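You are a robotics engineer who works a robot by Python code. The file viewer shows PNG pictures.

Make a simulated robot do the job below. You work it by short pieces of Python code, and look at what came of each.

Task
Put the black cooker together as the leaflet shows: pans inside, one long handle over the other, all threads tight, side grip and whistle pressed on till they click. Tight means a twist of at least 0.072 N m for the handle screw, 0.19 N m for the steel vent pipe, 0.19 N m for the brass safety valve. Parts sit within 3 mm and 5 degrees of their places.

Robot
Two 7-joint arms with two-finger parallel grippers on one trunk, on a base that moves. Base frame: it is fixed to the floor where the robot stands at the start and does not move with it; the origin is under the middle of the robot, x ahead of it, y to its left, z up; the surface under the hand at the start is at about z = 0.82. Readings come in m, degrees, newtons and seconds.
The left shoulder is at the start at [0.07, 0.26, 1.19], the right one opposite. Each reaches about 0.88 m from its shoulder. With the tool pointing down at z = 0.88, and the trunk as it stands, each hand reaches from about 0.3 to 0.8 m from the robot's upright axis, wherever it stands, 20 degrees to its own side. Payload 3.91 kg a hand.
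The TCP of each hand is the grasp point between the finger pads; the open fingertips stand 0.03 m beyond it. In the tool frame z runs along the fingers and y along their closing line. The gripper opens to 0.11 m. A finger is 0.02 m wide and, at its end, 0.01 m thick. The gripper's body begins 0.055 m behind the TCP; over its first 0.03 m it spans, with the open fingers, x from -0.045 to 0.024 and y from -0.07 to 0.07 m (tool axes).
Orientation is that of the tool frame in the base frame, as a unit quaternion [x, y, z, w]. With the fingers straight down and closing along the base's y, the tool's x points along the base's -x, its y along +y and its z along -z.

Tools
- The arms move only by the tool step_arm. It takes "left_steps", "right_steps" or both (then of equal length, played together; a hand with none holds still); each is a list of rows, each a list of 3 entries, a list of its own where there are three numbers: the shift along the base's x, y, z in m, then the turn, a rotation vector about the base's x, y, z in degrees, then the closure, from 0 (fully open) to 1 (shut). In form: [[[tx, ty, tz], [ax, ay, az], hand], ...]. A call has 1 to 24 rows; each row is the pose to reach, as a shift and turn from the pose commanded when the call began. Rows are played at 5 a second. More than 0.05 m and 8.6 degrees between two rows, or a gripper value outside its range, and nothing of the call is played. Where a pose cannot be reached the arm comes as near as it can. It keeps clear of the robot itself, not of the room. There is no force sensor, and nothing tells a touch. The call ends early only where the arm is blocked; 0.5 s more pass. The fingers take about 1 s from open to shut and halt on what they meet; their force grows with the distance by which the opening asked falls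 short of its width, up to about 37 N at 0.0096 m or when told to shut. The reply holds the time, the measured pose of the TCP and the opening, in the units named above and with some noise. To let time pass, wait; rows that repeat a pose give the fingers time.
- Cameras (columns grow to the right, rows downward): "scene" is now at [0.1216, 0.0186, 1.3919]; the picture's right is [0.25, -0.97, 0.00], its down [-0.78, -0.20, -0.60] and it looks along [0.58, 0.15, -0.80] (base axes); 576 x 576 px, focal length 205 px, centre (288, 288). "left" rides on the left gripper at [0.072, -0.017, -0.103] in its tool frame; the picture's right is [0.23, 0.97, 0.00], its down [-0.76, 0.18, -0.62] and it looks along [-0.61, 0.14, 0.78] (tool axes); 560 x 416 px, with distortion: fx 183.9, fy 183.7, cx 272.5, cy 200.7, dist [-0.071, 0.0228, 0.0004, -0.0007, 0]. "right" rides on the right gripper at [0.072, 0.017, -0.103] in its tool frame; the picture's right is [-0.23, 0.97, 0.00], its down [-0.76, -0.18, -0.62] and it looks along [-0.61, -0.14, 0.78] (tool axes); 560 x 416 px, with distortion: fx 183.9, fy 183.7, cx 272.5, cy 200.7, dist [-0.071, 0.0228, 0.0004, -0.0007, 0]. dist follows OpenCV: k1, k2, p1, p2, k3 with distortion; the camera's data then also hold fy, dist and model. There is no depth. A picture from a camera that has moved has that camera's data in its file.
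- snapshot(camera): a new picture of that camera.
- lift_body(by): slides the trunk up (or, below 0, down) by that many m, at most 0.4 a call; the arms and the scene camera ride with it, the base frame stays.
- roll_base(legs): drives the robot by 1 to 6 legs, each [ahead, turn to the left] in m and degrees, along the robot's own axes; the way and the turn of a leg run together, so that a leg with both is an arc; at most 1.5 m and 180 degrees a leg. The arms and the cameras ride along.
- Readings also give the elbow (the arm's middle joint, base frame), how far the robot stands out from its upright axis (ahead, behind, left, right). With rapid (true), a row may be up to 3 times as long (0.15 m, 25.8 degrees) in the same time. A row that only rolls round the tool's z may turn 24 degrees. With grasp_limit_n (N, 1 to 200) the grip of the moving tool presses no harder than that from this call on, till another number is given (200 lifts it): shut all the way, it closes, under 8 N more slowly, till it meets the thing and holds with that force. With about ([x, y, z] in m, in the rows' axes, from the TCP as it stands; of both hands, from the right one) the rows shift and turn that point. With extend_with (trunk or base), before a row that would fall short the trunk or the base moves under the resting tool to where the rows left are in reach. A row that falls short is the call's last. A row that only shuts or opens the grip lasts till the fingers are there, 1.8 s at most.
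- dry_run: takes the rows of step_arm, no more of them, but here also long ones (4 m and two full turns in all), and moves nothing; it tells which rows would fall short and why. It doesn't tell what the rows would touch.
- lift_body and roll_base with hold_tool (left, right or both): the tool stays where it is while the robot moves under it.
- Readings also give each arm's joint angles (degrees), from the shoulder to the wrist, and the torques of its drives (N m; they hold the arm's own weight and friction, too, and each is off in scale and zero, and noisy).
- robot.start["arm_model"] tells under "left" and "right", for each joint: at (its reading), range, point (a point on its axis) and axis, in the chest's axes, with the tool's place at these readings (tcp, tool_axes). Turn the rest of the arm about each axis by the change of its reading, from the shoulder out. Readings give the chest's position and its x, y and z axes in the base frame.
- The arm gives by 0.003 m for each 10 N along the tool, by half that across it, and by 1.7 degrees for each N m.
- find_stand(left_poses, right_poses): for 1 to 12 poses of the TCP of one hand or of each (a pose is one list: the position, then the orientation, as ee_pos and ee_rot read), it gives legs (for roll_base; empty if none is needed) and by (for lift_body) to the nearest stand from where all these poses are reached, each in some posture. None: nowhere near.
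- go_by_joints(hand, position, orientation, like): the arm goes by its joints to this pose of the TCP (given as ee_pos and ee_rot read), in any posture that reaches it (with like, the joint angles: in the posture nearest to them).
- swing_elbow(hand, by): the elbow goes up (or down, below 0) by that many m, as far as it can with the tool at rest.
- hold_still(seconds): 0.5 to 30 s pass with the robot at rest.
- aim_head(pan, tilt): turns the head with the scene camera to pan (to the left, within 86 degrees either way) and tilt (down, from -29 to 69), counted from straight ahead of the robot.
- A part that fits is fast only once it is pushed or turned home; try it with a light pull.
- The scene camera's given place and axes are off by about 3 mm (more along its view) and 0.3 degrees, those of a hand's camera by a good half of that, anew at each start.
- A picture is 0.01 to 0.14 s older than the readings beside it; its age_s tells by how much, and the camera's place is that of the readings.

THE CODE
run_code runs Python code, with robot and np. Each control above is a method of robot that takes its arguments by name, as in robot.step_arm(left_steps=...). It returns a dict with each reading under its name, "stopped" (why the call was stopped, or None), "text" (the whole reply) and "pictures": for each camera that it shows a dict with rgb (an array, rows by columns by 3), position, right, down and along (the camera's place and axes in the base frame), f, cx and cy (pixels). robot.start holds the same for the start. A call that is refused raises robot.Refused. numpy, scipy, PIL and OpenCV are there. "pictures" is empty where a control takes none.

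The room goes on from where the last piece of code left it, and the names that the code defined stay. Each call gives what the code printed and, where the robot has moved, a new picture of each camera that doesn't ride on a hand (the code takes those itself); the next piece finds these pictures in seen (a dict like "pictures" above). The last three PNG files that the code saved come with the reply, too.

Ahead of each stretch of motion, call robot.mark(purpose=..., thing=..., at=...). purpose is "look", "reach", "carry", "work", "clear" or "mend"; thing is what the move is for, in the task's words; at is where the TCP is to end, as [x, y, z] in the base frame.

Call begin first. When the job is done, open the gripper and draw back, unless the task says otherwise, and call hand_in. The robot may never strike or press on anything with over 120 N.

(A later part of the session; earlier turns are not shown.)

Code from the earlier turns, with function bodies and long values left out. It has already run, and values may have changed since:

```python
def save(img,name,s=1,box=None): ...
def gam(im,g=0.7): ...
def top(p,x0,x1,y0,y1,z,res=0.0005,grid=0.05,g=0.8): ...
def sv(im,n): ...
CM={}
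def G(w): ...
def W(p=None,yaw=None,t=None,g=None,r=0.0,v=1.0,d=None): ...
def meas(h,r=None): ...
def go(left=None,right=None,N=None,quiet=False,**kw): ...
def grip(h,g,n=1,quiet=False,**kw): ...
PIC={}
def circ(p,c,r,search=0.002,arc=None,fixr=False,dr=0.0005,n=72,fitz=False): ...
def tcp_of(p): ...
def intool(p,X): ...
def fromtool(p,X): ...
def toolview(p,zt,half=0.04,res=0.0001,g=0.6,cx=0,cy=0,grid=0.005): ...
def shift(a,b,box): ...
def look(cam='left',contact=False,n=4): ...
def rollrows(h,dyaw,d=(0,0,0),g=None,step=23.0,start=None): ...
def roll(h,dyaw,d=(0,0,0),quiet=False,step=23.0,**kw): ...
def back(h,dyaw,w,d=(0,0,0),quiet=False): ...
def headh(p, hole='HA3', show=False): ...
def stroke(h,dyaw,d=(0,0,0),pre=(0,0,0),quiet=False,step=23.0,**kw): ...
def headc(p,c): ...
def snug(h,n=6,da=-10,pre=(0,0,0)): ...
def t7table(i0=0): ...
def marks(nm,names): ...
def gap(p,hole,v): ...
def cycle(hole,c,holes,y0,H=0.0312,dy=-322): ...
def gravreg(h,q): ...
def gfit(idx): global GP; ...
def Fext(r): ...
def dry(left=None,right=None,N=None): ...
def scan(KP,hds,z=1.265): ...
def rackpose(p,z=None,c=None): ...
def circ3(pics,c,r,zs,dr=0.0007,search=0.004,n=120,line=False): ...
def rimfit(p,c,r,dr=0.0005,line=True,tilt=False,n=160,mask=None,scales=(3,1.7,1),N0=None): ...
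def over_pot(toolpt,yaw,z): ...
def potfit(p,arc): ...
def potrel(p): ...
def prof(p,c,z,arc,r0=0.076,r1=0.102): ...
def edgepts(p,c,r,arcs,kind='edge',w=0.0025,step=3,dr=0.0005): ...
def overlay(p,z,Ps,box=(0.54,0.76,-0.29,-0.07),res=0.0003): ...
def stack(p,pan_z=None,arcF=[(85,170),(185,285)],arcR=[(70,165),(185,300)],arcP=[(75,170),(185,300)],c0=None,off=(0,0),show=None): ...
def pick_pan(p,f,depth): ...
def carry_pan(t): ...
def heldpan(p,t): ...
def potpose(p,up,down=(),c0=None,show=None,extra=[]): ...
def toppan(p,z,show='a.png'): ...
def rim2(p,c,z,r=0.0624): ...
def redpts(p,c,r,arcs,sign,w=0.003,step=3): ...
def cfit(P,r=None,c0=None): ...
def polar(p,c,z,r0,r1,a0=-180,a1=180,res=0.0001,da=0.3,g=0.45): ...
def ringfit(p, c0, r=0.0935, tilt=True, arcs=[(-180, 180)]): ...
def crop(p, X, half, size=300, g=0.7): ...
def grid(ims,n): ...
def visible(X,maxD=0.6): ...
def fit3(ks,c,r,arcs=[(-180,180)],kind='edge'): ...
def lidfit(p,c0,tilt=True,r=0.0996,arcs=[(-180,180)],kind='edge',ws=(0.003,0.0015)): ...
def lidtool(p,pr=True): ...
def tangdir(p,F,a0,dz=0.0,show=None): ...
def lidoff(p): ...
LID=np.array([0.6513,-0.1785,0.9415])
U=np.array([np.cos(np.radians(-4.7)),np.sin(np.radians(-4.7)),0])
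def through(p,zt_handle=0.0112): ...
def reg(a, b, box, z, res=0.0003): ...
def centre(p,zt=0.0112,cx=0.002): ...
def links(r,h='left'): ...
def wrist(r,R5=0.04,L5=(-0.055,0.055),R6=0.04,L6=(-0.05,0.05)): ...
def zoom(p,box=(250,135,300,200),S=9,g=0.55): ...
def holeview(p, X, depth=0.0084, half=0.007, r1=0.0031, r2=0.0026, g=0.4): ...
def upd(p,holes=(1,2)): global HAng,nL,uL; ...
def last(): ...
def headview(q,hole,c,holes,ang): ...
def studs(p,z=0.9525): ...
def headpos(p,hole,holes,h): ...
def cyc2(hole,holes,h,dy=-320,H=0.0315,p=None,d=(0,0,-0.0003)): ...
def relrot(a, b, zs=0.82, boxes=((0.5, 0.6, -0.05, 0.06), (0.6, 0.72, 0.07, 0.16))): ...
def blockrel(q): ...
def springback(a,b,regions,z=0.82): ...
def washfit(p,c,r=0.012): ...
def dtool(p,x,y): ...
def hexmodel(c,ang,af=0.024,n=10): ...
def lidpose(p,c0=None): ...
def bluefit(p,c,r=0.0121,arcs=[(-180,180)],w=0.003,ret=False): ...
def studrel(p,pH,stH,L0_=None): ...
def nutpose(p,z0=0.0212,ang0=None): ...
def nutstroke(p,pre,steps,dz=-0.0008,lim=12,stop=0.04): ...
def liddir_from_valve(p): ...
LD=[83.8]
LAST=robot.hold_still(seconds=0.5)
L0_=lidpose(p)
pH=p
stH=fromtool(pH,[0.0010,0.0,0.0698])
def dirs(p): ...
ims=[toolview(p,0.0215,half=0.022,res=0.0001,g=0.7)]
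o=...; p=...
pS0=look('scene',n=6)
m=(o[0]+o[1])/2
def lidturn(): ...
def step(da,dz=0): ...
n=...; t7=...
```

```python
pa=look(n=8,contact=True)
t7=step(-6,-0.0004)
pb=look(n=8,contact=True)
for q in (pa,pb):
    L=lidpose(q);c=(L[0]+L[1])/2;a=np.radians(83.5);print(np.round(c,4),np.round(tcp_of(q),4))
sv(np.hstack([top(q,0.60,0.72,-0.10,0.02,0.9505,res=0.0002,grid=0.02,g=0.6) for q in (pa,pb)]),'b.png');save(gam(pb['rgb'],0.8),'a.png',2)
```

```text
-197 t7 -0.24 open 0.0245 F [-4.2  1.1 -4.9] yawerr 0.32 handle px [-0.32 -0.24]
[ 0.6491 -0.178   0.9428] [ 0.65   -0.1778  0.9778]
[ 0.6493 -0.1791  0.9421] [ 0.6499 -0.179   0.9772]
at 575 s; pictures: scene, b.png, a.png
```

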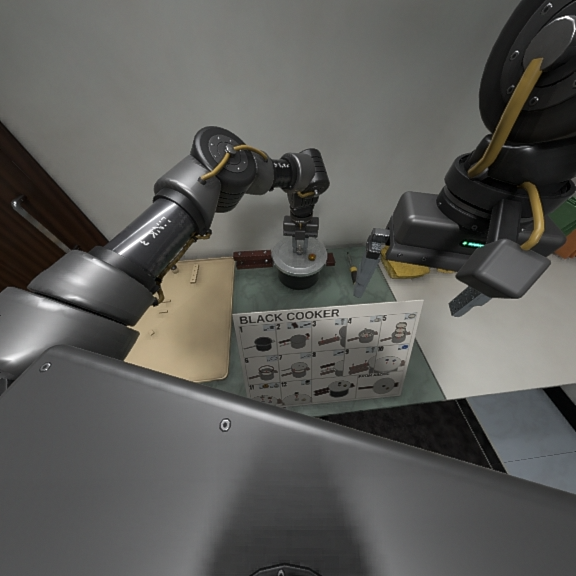

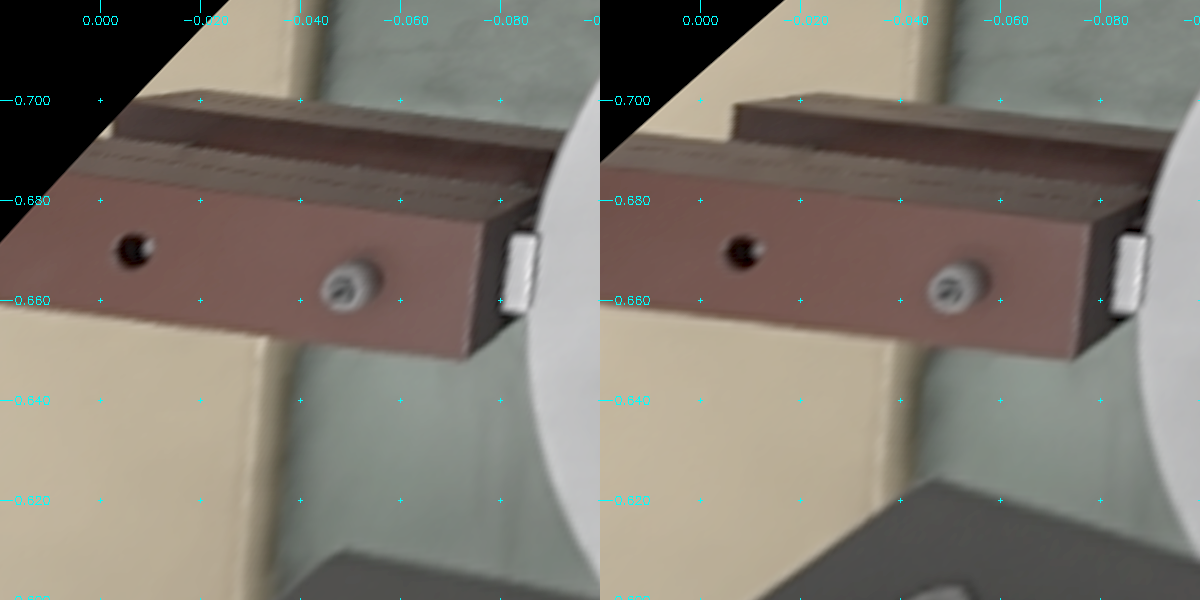

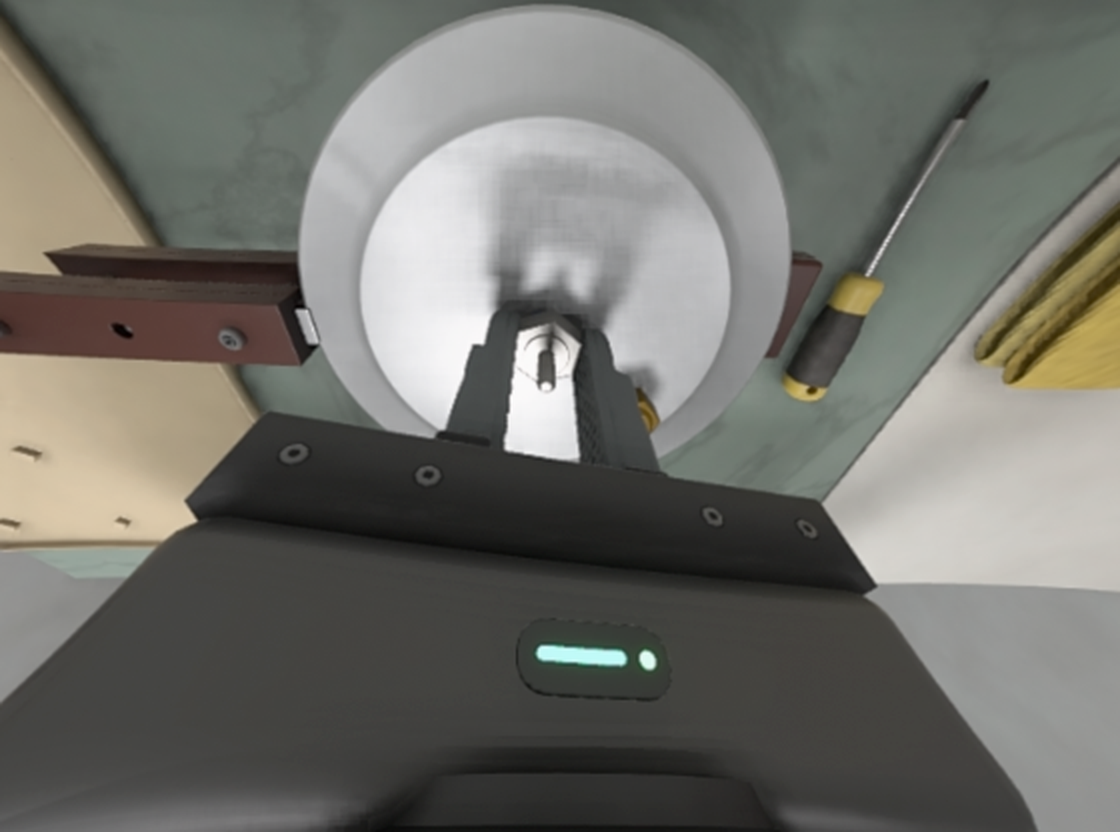

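```python
robot.mark(purpose='clear',thing='steel vent pipe',at=[0.649,-0.178,1.025])
grip('left',G(0.037),quiet=True);print('released t7',LAST['left_joint torques'][6])
q=PIC['L182']
for z in (0.846,0.849,0.852): print(circ(q,[0.753,0.320,z],0.013,search=0.005))
WH=np.array([0.7528,0.3200,0.855])
robot.mark(purpose='reach',thing='whistle',at=[0.7528,0.320,0.862])
path=[W(d=[0,0,0.052],r=0.012),W(p=[0.655,0.0,1.03],yaw=-110,r=0.06),W(p=[0.70,0.24,0.99],yaw=-20,g=G(0.042),r=0.05),W(p=[0.751,0.3195,0.935],yaw=-6,r=0.025),W(p=[0.751,0.3195,0.895],v=0.7)]
assert dry(left=path)
go(left=path)
p=look(n=10);print(p['name'],tcp_of(p));save(gam(p['rgb'],0.7),'a.png',2)
for z in (0.846,0.849,0.852): 
    c=circ(p,[0.753,0.320,z],0.013,search=0.004);print(c,np.round(intool(p,c[0])*1e3,1))
sv(np.hstack([toolview(p,tcp_of(p)[2]-z,half=0.025,res=0.00008,g=0.6) for z in (0.825,0.849)]),'b.png')
print('wall gap',min(((np.array([0.8147,0.141,0])-C)@U).min() for C in wrist(LAST,0.036,(-0.05,0.05),0.035,(-0.04,0.04))))
```

```text
released t7 0.23
(array([0.7578, 0.3172, 0.846 ]), np.float64(0.014399562603627306), np.float64(3.003567384784621))
(array([0.7574, 0.3175, 0.849 ]), np.float64(0.013567159883726466), np.float64(3.3924236278621174))
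(array([0.7556, 0.3193, 0.852 ]), np.float64(0.013254617311489875), np.float64(3.42156534720415))
28 rows: every row is in reach
left p [0.7523 0.3202 0.8937] err mm [ 1.3  0.7 -1.3] yaw -6.3 (-0.31) tilt [ 0.33 -0.25] open 0.0422 
   q [91.0, 50.8, -123.0, 51.6, -64.0, 19.5, 114.0] tq [19.07, -1.5, 4.17, -1.61, 0.11, 0.02, 0.22] elb [0.5284, 0.3478, 1.2438]
   t 582.6 chest [0.0003, 0.0004, 1.2537] stopped None
L203 [0.7528 0.3201 0.8938]
(array([0.7588, 0.3187, 0.846 ]), np.float64(0.013831964151923922), np.float64(2.984577848886752)) [-6.  -0.9 47.8]
(array([0.7572, 0.3186, 0.849 ]), np.float64(0.013557952155325736), np.float64(3.0105967016787885)) [-4.4 -1.3 44.8]
(array([0.7556, 0.3184, 0.852 ]), np.float64(0.013284969375312358), np.float64(3.0372750858545983)) [-2.8 -1.6 41.8]
wall gap 0.02627320573688144
at 583 s; pictures: scene, a.png, b.png
```

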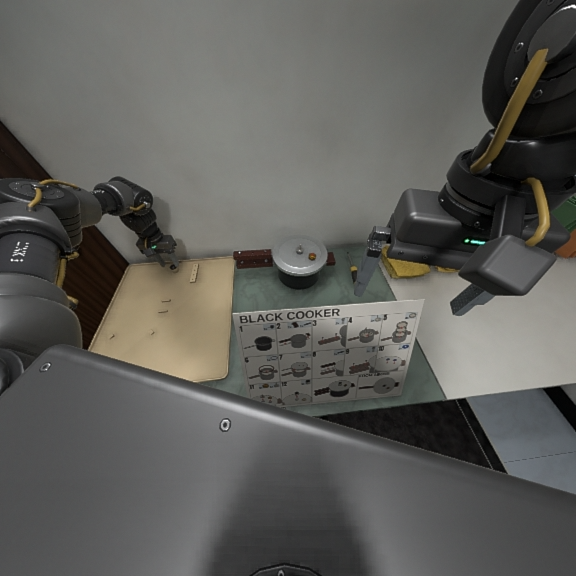

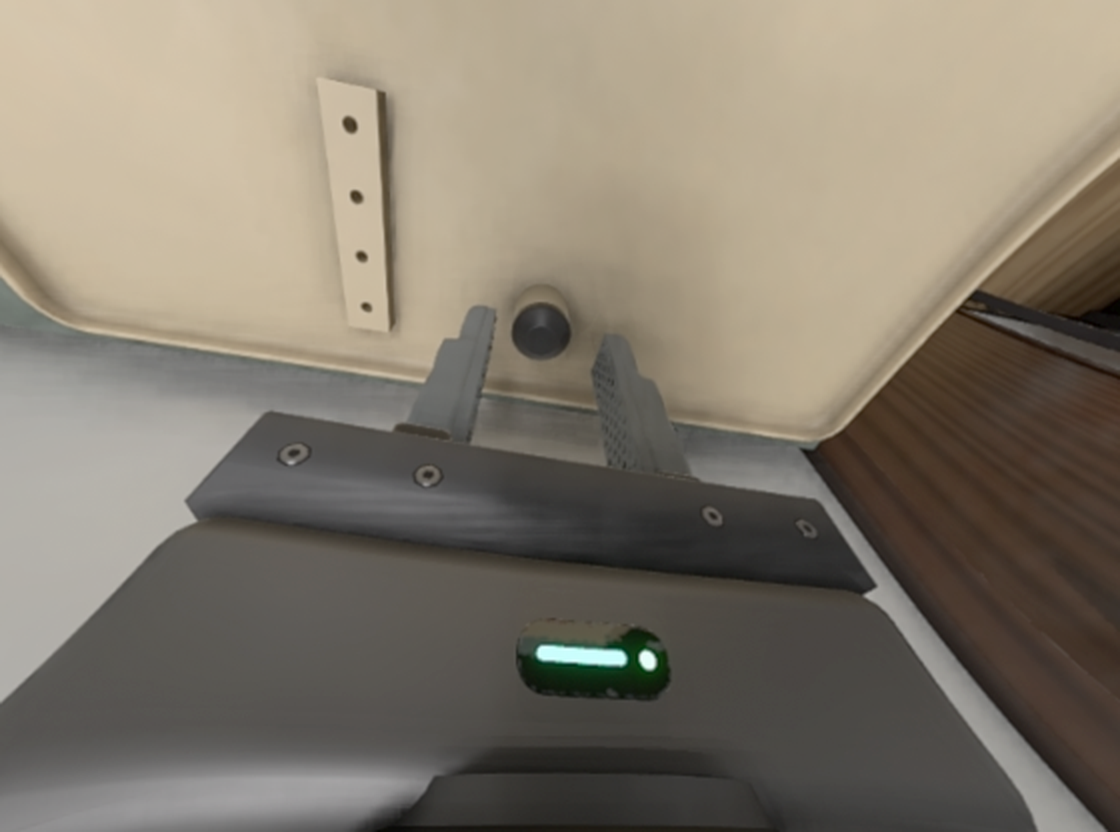

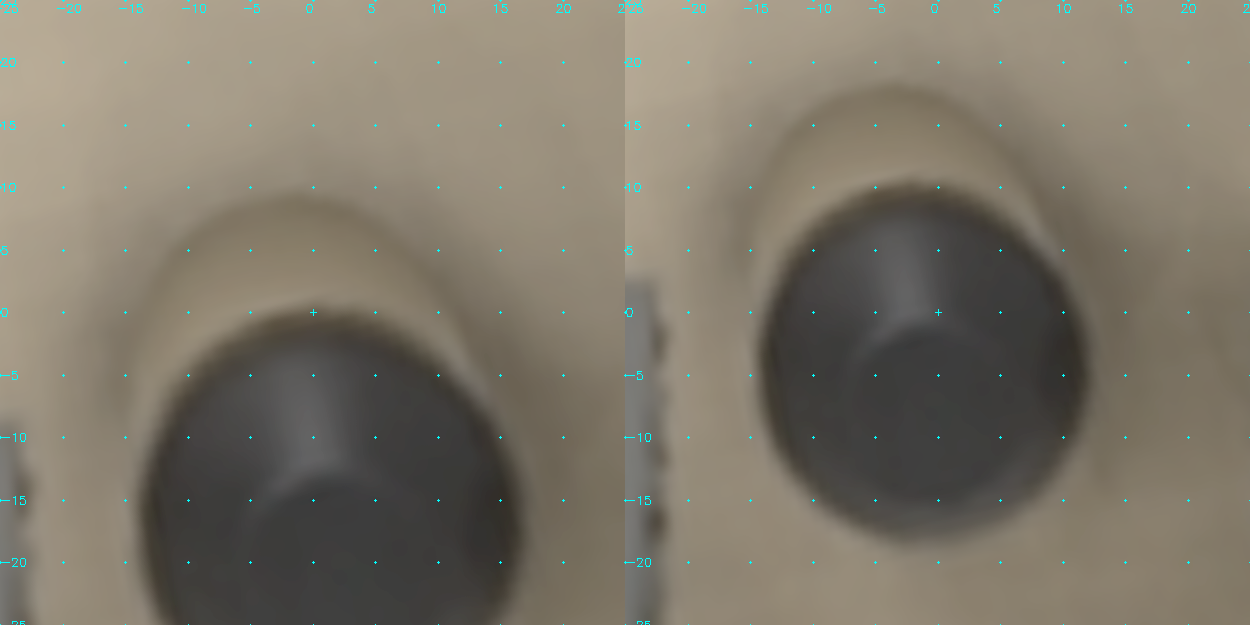

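```python
d=dtool(p,-0.0033,-0.0014);dz=0.863-tcp_of(p)[2]
go(left=[W(d=[d[0],d[1],-0.008],r=0.004,v=0.5),W(d=[0,0,dz+0.008],g=G(0.036),v=0.5)],quiet=True);print(Fext(LAST));grip('left',1.0)
pg=look(n=8,contact=True);print(pg['name'],tcp_of(pg))
assert 0.022<LAST['left_opening']<0.028
LID[:]=[0.6487,-0.1782,0.9416]
robot.mark(purpose='carry',thing='whistle',at=[0.6487,-0.1782,0.995])
Ph=np.array([LID[0]-0.0012,LID[1]-0.0006,1.045])
path=[W(d=[-0.002,0,0.05],r=0.025,v=0.7),W(p=[0.68,0.15,1.03],r=0.07),W(p=[Ph[0],Ph[1]+0.05,1.052],r=0.04),W(p=Ph,v=0.6)]
assert dry(left=path)
go(left=path)
p=look(n=10);print(p['name'],tcp_of(p));save(gam(p['rgb'],0.8),'a.png',2)
L0_=lidpose(p);print([np.round(intool(p,x)*1e3,1) for x in L0_[:2]],L0_[2:])
sv(np.hstack([toolview(pg,0.038,half=0.025,res=0.0001,g=0.6),toolview(p,0.038,half=0.025,res=0.0001,g=0.6),toolview(p,0.012,half=0.025,res=0.0001,g=0.6)]),'b.png')
sv(toolview(p,intool(p,L0_[0])[2]-0.0137,half=0.025,res=0.00007,g=0.7),'c.png')
```

```text
(array([-0.3092,  0.1321,  0.8689]), np.float64(-0.015411752047543137))
left p [0.7552 0.318  0.8632] err mm [ 1.1  0.3 -1. ] yaw -6.3 (-0.31) tilt [ 0.33 -0.25] open 0.0254 
   q [86.2, 48.5, -122.5, 46.8, -60.9, 21.0, 113.5] tq [19.56, -0.17, 3.83, -2.27, 0.18, 0.06, 0.22] elb [0.5318, 0.3339, 1.2208]
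   t 584.3 chest [0.0003, 0.0004, 1.2537] stopped None
L204 [0.7555 0.3179 0.8635]
16 rows: every row is in reach
left p [ 0.6486 -0.1788  1.0433] err mm [ 1.1  0.  -1.7] yaw -6.3 (-0.30) tilt [ 0.34 -0.13] open 0.0254 
   q [104.1, -3.2, -122.9, 45.1, -75.6, 33.3, 157.2] tq [24.76, 0.35, 3.11, -3.09, 0.09, 0.0, 0.22] elb [0.4881, 0.0061, 1.3299]
   t 587.9 chest [-0.0001, -0.0011, 1.2545] stopped None
L205 [ 0.6488 -0.179   1.0436]
[array([  0.6,  -0.5, 100.5]), array([  1. ,  -0.5, 101. ])] ('mad 0.15 n 90', 'mad 0.08 n 55')
at 588 s; pictures: scene, a.png, b.png, c.png
```

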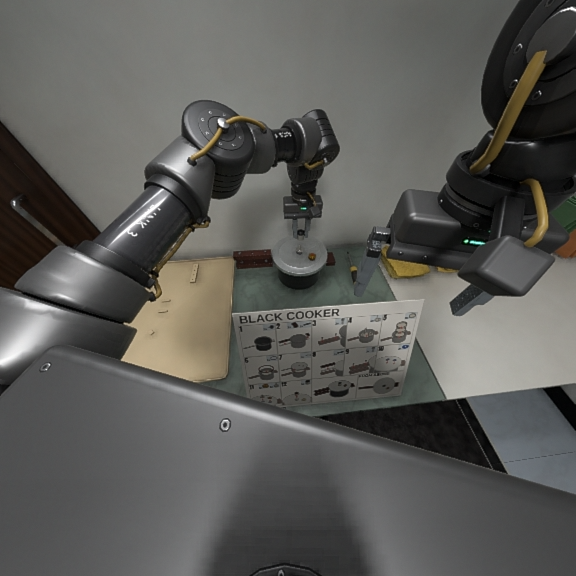

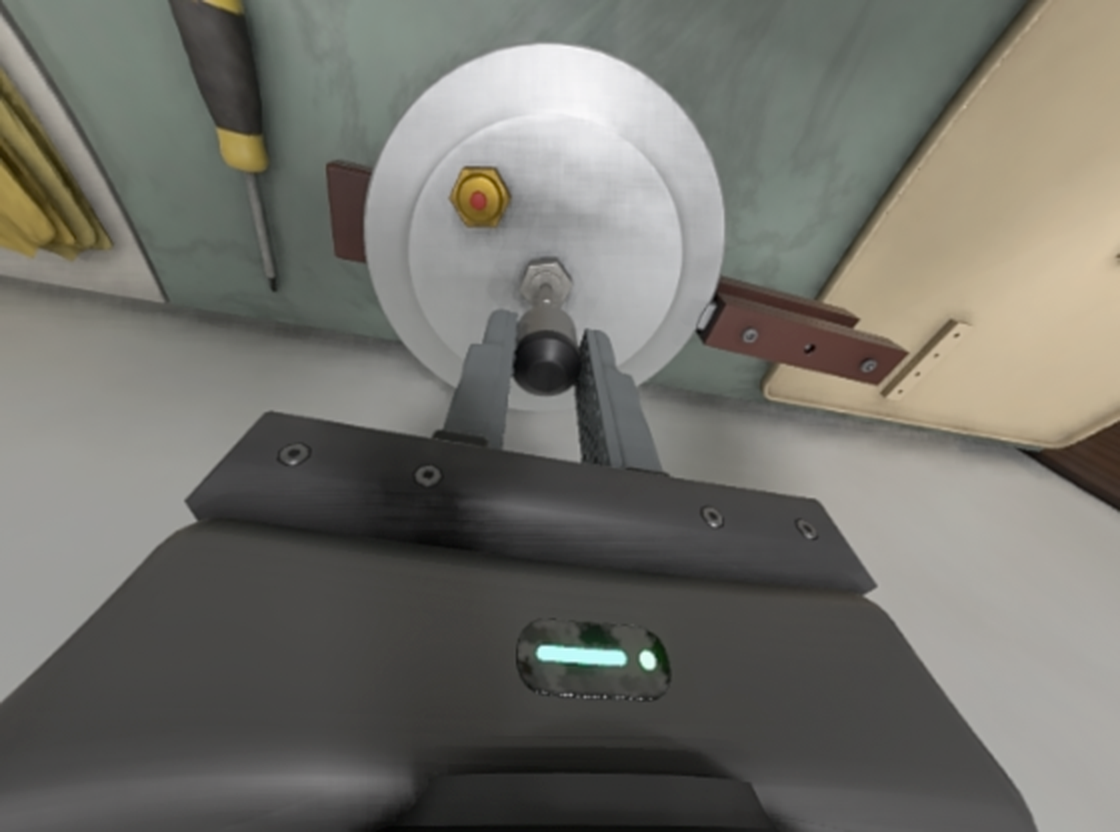

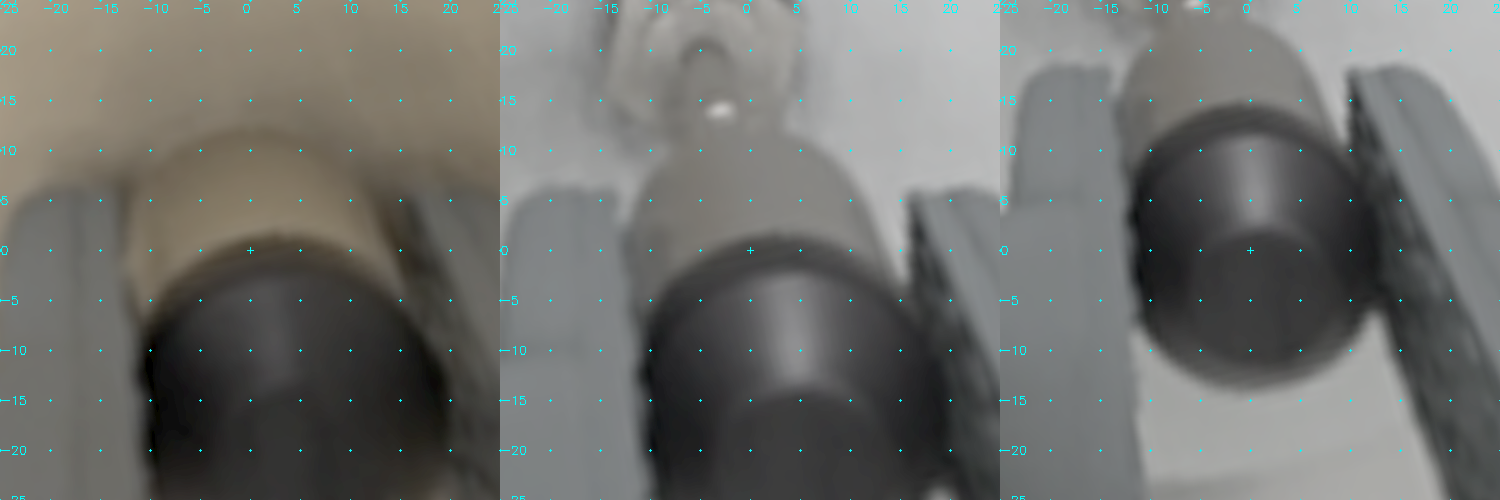

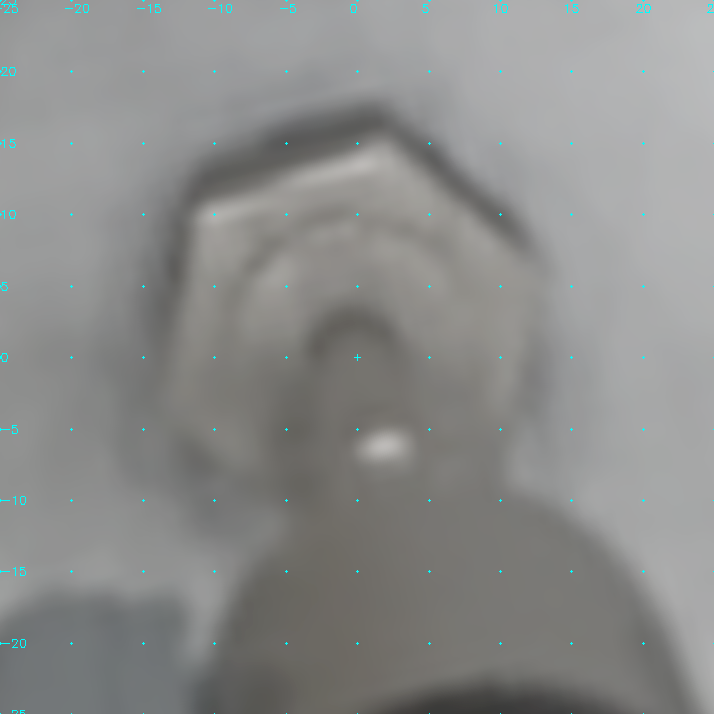

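```python
pH=p;stH=fromtool(pH,[0.0010,-0.00045,0.1007]);VT=np.array([-0.0005,0.0001])
go(left=[W(d=dtool(p,0.0015,-0.0005)+[0,0,-0.012],v=0.5),W(d=[0,0,-0.012],v=0.35)],quiet=True)
p=look(n=8);o=studrel(p,pH,stH,L0_);er=(o[0][:2]+o[1][:2])/2-VT;print(np.round(er*1e3,1),Fext(LAST)[0])
if np.linalg.norm(er)>0.0007:
    go(left=[W(d=dtool(p,*(er*0.85))+[0,0,-0.0002],v=0.1)],quiet=True)
    p=look(n=8);o=studrel(p,pH,stH,L0_);er=(o[0][:2]+o[1][:2])/2-VT;print(np.round(er*1e3,1))
if np.linalg.norm(er)<0.0009:
    dz=(o[0][2]+o[1][2])/2-0.0705
    go(left=[W(d=dtool(p,*(er*0.6))+[0,0,-dz],v=0.12)],quiet=True);print(Fext(LAST),LAST['left_ee_pos'])
    p=look(n=8,contact=True);o=studrel(p,pH,stH,L0_)
sv(toolview(p,0.038,half=0.028,res=0.00008,g=0.6),'a.png')
```

```text
stud by outer/inner circle [[-1.2, -0.1, 77.2], [-1.2, -0.1, 77.1]]
[-0.7 -0.2] [-0.5587  0.4262  0.7923]
stud by outer/inner circle [[-0.6, 0.2, 76.9], [-0.5, 0.2, 76.9]]
[-0.   0.1]
(array([ 0.3362, -0.2234,  0.8467]), np.float64(0.034572315654846836)) [0.6465, -0.1774, 1.0123]
stud by outer/inner circle [[0.2, -0.1, 70.5], [0.2, -0.1, 70.4]]
at 590 s; pictures: scene, a.png
```

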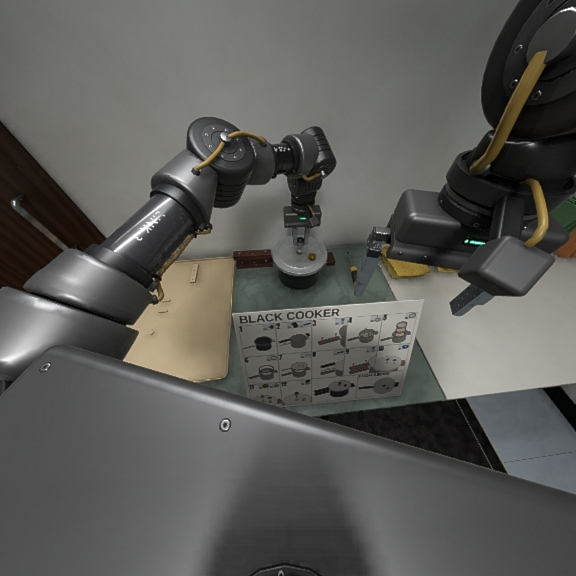

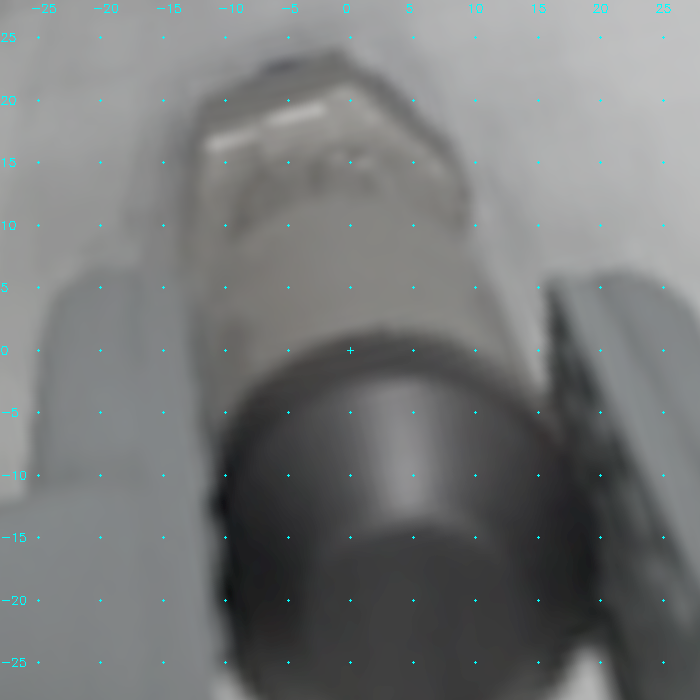

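```python
robot.mark(purpose='work',thing='whistle',at=[0.6487,-0.1782,0.995])
pW=p;PR=[]
def lidz(q):
    L=lidpose(q);return (intool(q,L[0])+intool(q,L[1]))/2
def press(dz,dxy=(0,0),v=0.2):
    go(left=[W(d=[dxy[0],dxy[1],-dz],v=v)],quiet=True);q=look(n=5,contact=True);t=lidz(q);f=Fext(LAST)[0]
    try: sh=shift(pW,q,(259,166,290,196))
    except Exception: sh=None
    print('cmd z %.4f  lid'%CM['left']['p'][2],np.round(t*1e3,1),'F',np.round(f,1),'cap px',sh);PR.append((CM['left']['p'][2],t[2],f[2]));return q,t,f
q,t,f=press(0.008,(-0.0003,0.0001),0.3)
while f[2]>-6 and t[2]>0.0525 and len(PR)<9: q,t,f=press(0.0025)
sv(toolview(q,0.038,half=0.028,res=0.00008,g=0.6),'a.png')
```

```text
cmd z 1.0064  lid [-0.7 -0.5 62. ] F [-0.1 -0.1  0.9] cap px [ 0.03 -0.  ]
cmd z 1.0039  lid [-0.7 -0.4 60.4] F [0.4 0.3 1.2] cap px [ 0.03 -0.  ]
cmd z 1.0014  lid [-0.3 -0.1 57.6] F [0.5 0.1 0.4] cap px [ 0.02 -0.06]
cmd z 0.9989  lid [-0.4 -0.3 55.3] F [0.1 0.4 0.1] cap px [ 0.01 -0.05]
cmd z 0.9964  lid [-0.4 -0.4 54.1] F [-3.   0.9 -2. ] cap px [ 0.   -0.05]
cmd z 0.9939  lid [-0.5 -0.2 53.8] F [-1.2  0.3 -5.9] cap px [ 0.   -0.04]
cmd z 0.9914  lid [-0.5 -0.2 53.8] F [ -1.8  -0.6 -11.5] cap px [ 0.02 -0.05]
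at 594 s; pictures: scene, a.png
```

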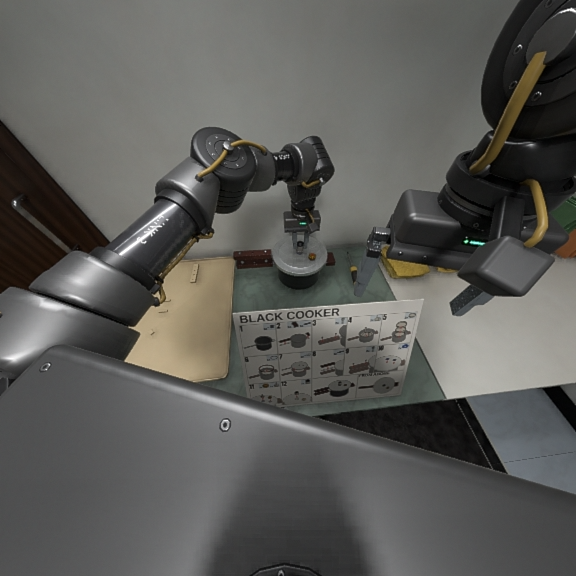

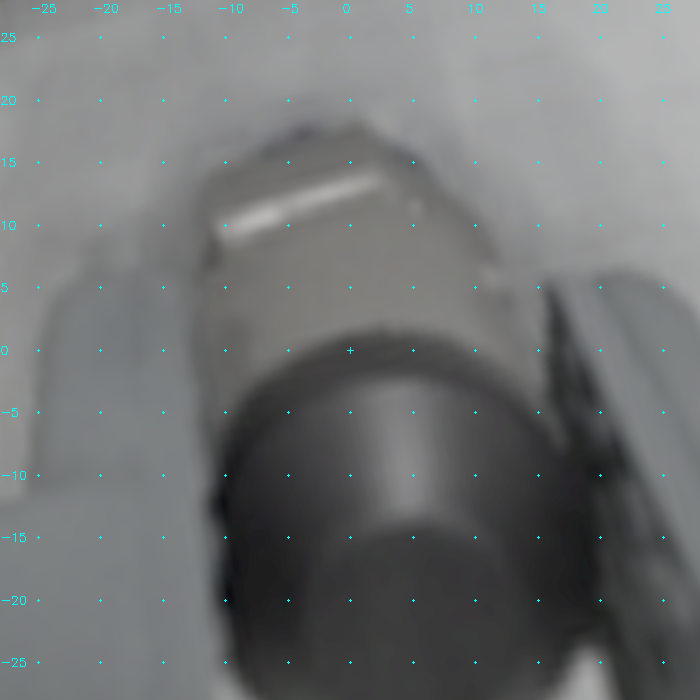

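```python
import inspect
robot.mark(purpose="work",thing="whistle",at=[0.6463,-0.1792,0.9864])
q,t,f=press(0.0025)
if f[2]>-24: q,t,f=press(0.002)
save(q['rgb'],'a.png') if False else None
from PIL import Image
Image.fromarray(np.asarray(q['rgb']).astype(np.uint8)).resize((1120,832),Image.LANCZOS).save('a.png')
print(LAST['left_ee_pos'],LAST['left_opening'])
```

```text
cmd z 0.9889  lid [-0.5 -0.1 53.7] F [ -0.8  -0.7 -16.3] cap px [ 0.02 -0.03]
cmd z 0.9869  lid [-0.4 -0.3 53.8] F [ -3.7  -0.6 -19. ] cap px [ 0.01 -0.02]
[0.6466, -0.178, 0.9967] 0.0254
at 595 s; pictures: scene, a.png
```

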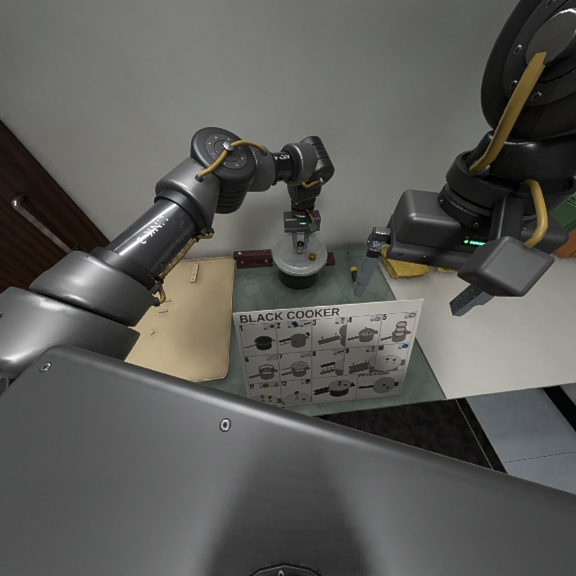

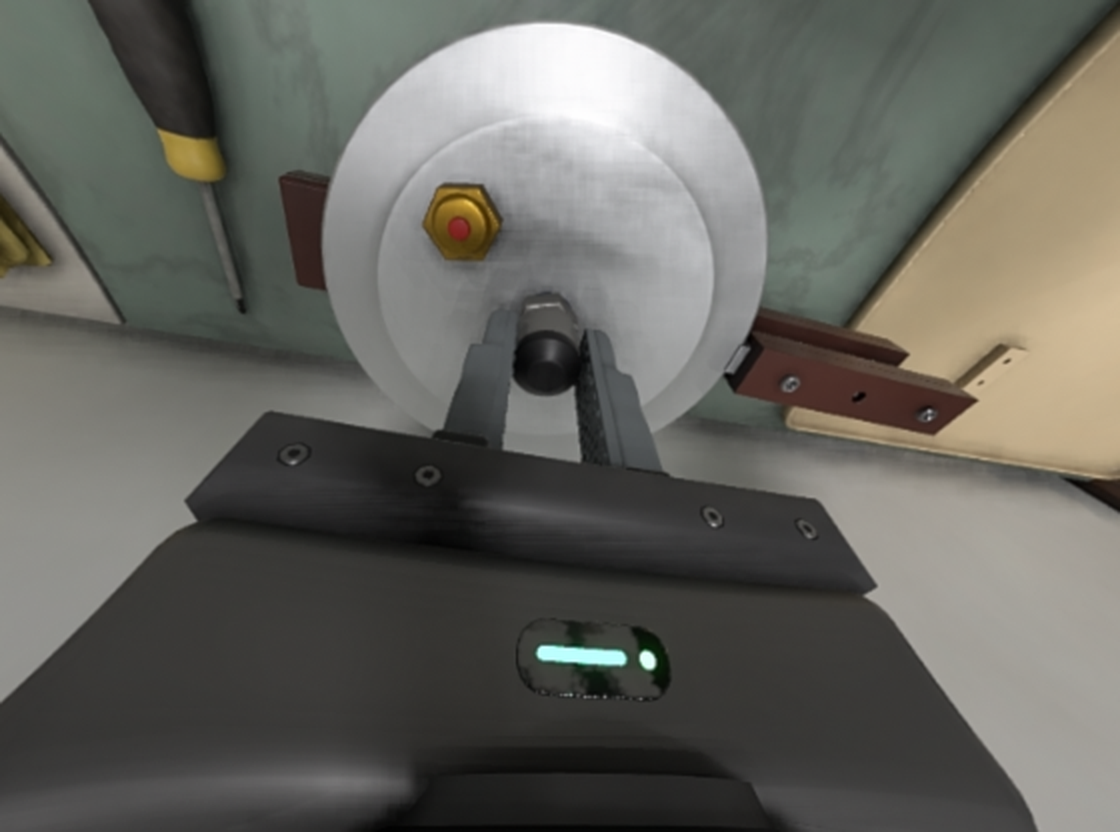

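```python
robot.mark(purpose="work",thing="whistle",at=[0.6463,-0.1792,1.0005])
q1,t,f=press(-(0.9985-CM['left']['p'][2]),v=0.3);print(LAST['left_ee_pos'])
q2,t,f=press(-0.002);print(LAST['left_ee_pos'])
L=lidpose(q2);print(L)
Image.fromarray(np.asarray(q2['rgb']).astype(np.uint8)).resize((1120,832),Image.LANCZOS).save('a.png')
```

```text
cmd z 0.9985  lid [-0.4 -0.1 53.7] F [1.8 0.5 1.8] cap px [0.01 0.02]
[0.6468, -0.1781, 0.9967]
cmd z 1.0005  lid [-0.3 -0.5 56.7] F [0.2 0.1 0.4] cap px [0.01 0.  ]
[0.648, -0.1774, 0.9988]
(array([ 0.6488, -0.1781,  0.9425]), array([ 0.6484, -0.178 ,  0.942 ]), 'mad 0.17 n 86', 'mad 0.07 n 50')
at 596 s; pictures: scene, a.png
```

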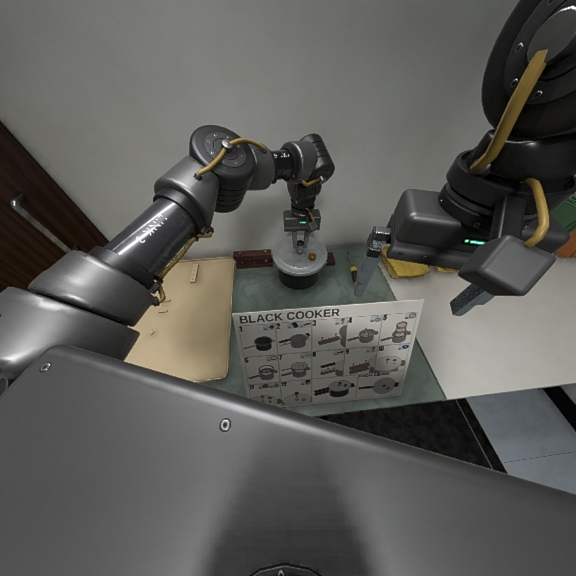

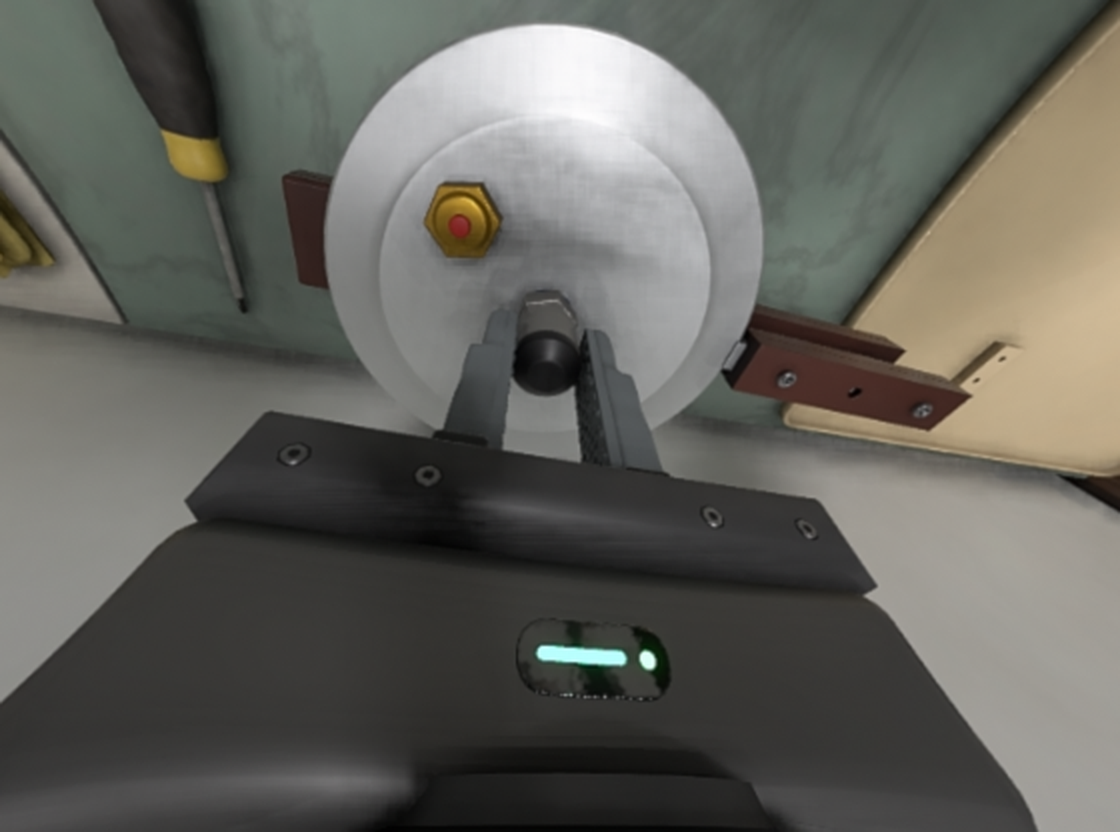

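```python
print(list(PIC.keys())[-40:])
def cz(p,box,s=10,g=1.0):
    a=np.asarray(p['rgb']).astype(float)[box[1]:box[3],box[0]:box[2]]
    a=255*(a/255)**g
    return Image.fromarray(np.clip(a,0,255).astype(np.uint8)).resize(((box[2]-box[0])*s,(box[3]-box[1])*s),Image.BICUBIC)
b=(245,130,305,205)
im=Image.new('RGB',(1800,750))
for i,p in enumerate((q,q1,q2)): im.paste(cz(p,b,10,0.6),(600*i,0))
im.save('a.png')
```

```text
['L180', 'L181', 'L182', 'L183', 'L184', 'L185', 'L186', 'L187', 'L188', 'L189', 'L190', 'L191', 'S192', 'S193', 'S194', 'S195', 'S196', 'S197', 'S198', 'S199', 'L200', 'S201', 'L202', 'L203', 'L204', 'L205', 'L206', 'L207', 'L208', 'L209', 'L210', 'L211', 'L212', 'L213', 'L214', 'L215', 'L216', 'L217', 'L218', 'L219']
at 596 s; pictures: a.png
```

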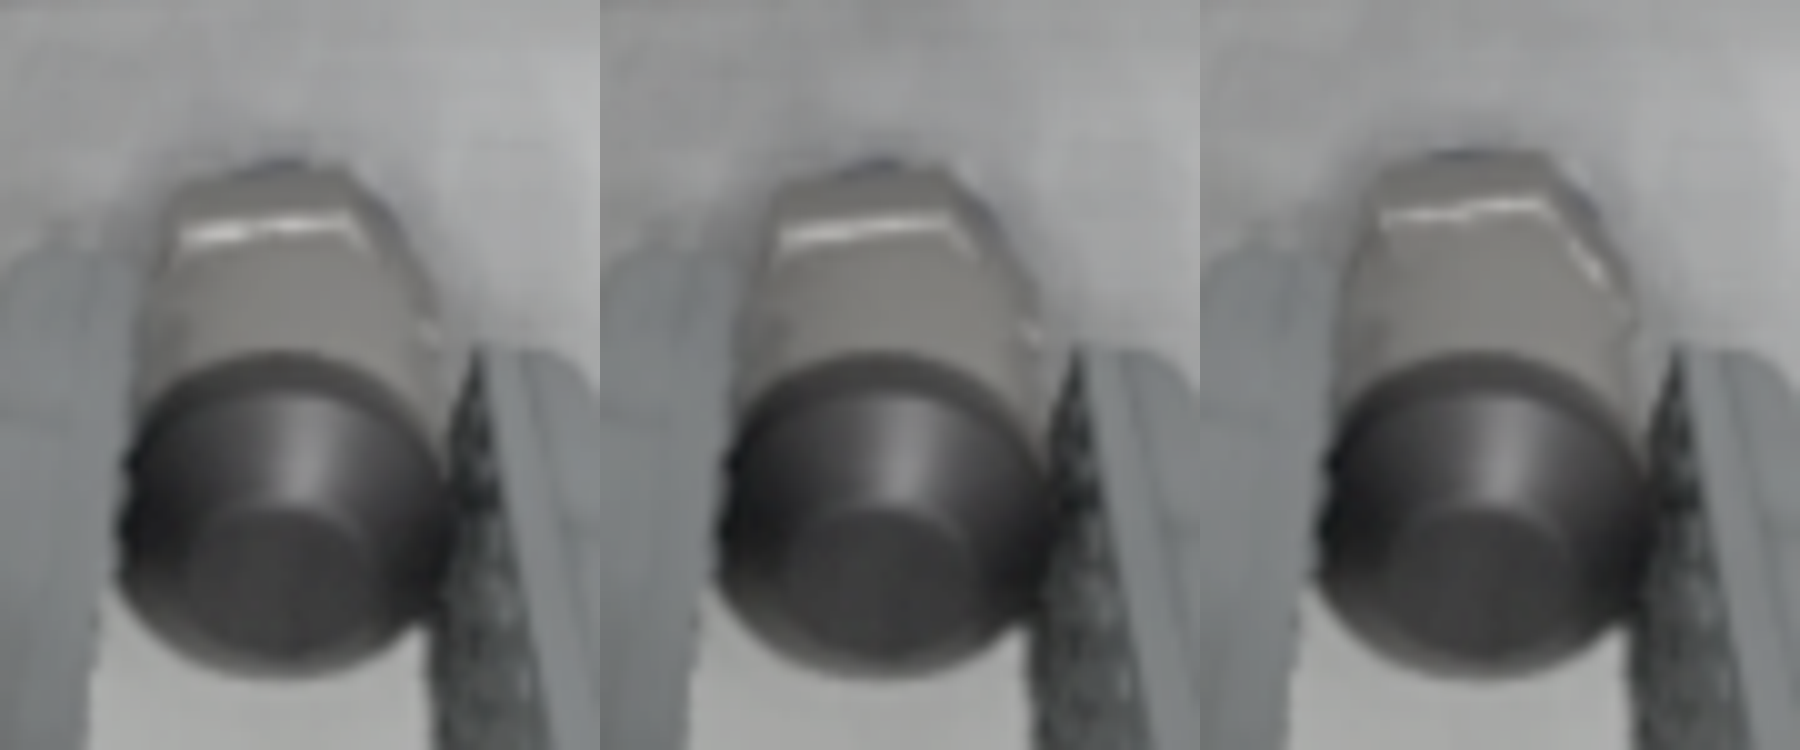

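```python
ps=look('scene',n=12)
X=np.array([0.6487,-0.1782,0.962])
ims=[]
for nm in ['S192','S199','S201',ps['name']]:
    ims.append(crop(PIC[nm],X,0.04,400,0.6))
sv(np.hstack(ims),'a.png')
ims=[]
names=[n for n in list(PIC.keys())[-48:] if n[0]=='L']
for nm in names:
    p=PIC[nm];print(nm,np.round(p['read']['left_ee_pos'],3),round(p['cmd']['yaw'],1),p['read']['left_opening'],end=' | ')
save(ps['rgb'],'b.png',7,(235,300,425,410))
```

```text
L173 [ 0.61  -0.217  0.978] -10.0 0.034 | L174 [ 0.611 -0.216  0.979] -10.0 0.0338 | L175 [ 0.611 -0.216  0.977] -10.0 0.0338 | L176 [ 0.611 -0.215  0.977] -190.0 0.0249 | L177 [ 0.61  -0.215  0.977] -200.0 0.0242 | L178 [ 0.61  -0.215  0.977] -200.0 0.0242 | L179 [ 0.61  -0.215  0.977] -200.0 0.0242 | L180 [ 0.61  -0.215  0.977] -206.0 0.0242 | L181 [ 0.61  -0.215  1.006] -206.0 0.0365 | L182 [0.651 0.327 0.878] -124.5 0.0375 | L183 [0.651 0.327 0.857] -124.5 0.0243 | L184 [ 0.65  -0.178  1.012] -6.0 0.0243 | L185 [ 0.65  -0.179  0.986] -6.0 0.0243 | L186 [ 0.649 -0.178  0.985] -6.0 0.0243 | L187 [ 0.649 -0.179  0.981] -6.0 0.0243 | L188 [ 0.649 -0.179  0.981] -6.0 0.0243 | L189 [ 0.65  -0.179  0.979] -6.0 0.0341 | L190 [ 0.649 -0.179  0.979] -6.0 0.0338 | L191 [ 0.648 -0.177  0.976] -6.0 0.0338 | L200 [ 0.65  -0.178  0.978] -191.0 0.0245 | L202 [ 0.65  -0.18   0.977] -197.0 0.0245 | L203 [0.752 0.32  0.894] -6.0 0.0422 | L204 [0.755 0.318 0.863] -6.0 0.0254 | L205 [ 0.649 -0.179  1.043] -6.0 0.0254 | L206 [ 0.646 -0.178  1.022] -6.0 0.0254 | L207 [ 0.647 -0.179  1.02 ] -6.0 0.0254 | L208 [ 0.646 -0.177  1.012] -6.0 0.0254 | L209 [ 0.647 -0.178  1.004] -6.0 0.0254 | L210 [ 0.647 -0.178  1.003] -6.0 0.0254 | L211 [ 0.648 -0.179  1.   ] -6.0 0.0254 | L212 [ 0.647 -0.179  0.997] -6.0 0.0254 | L213 [ 0.647 -0.178  0.997] -6.0 0.0254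 | L214 [ 0.647 -0.178  0.997] -6.0 0.0254 | L215 [ 0.647 -0.178  0.997] -6.0 0.0254 | L216 [ 0.647 -0.178  0.997] -6.0 0.0254 | L217 [ 0.647 -0.178  0.997] -6.0 0.0254 | L218 [ 0.647 -0.178  0.997] -6.0 0.0254 | L219 [ 0.648 -0.177  0.999] -6.0 0.0254 |
at 596 s; pictures: a.png, b.png
```

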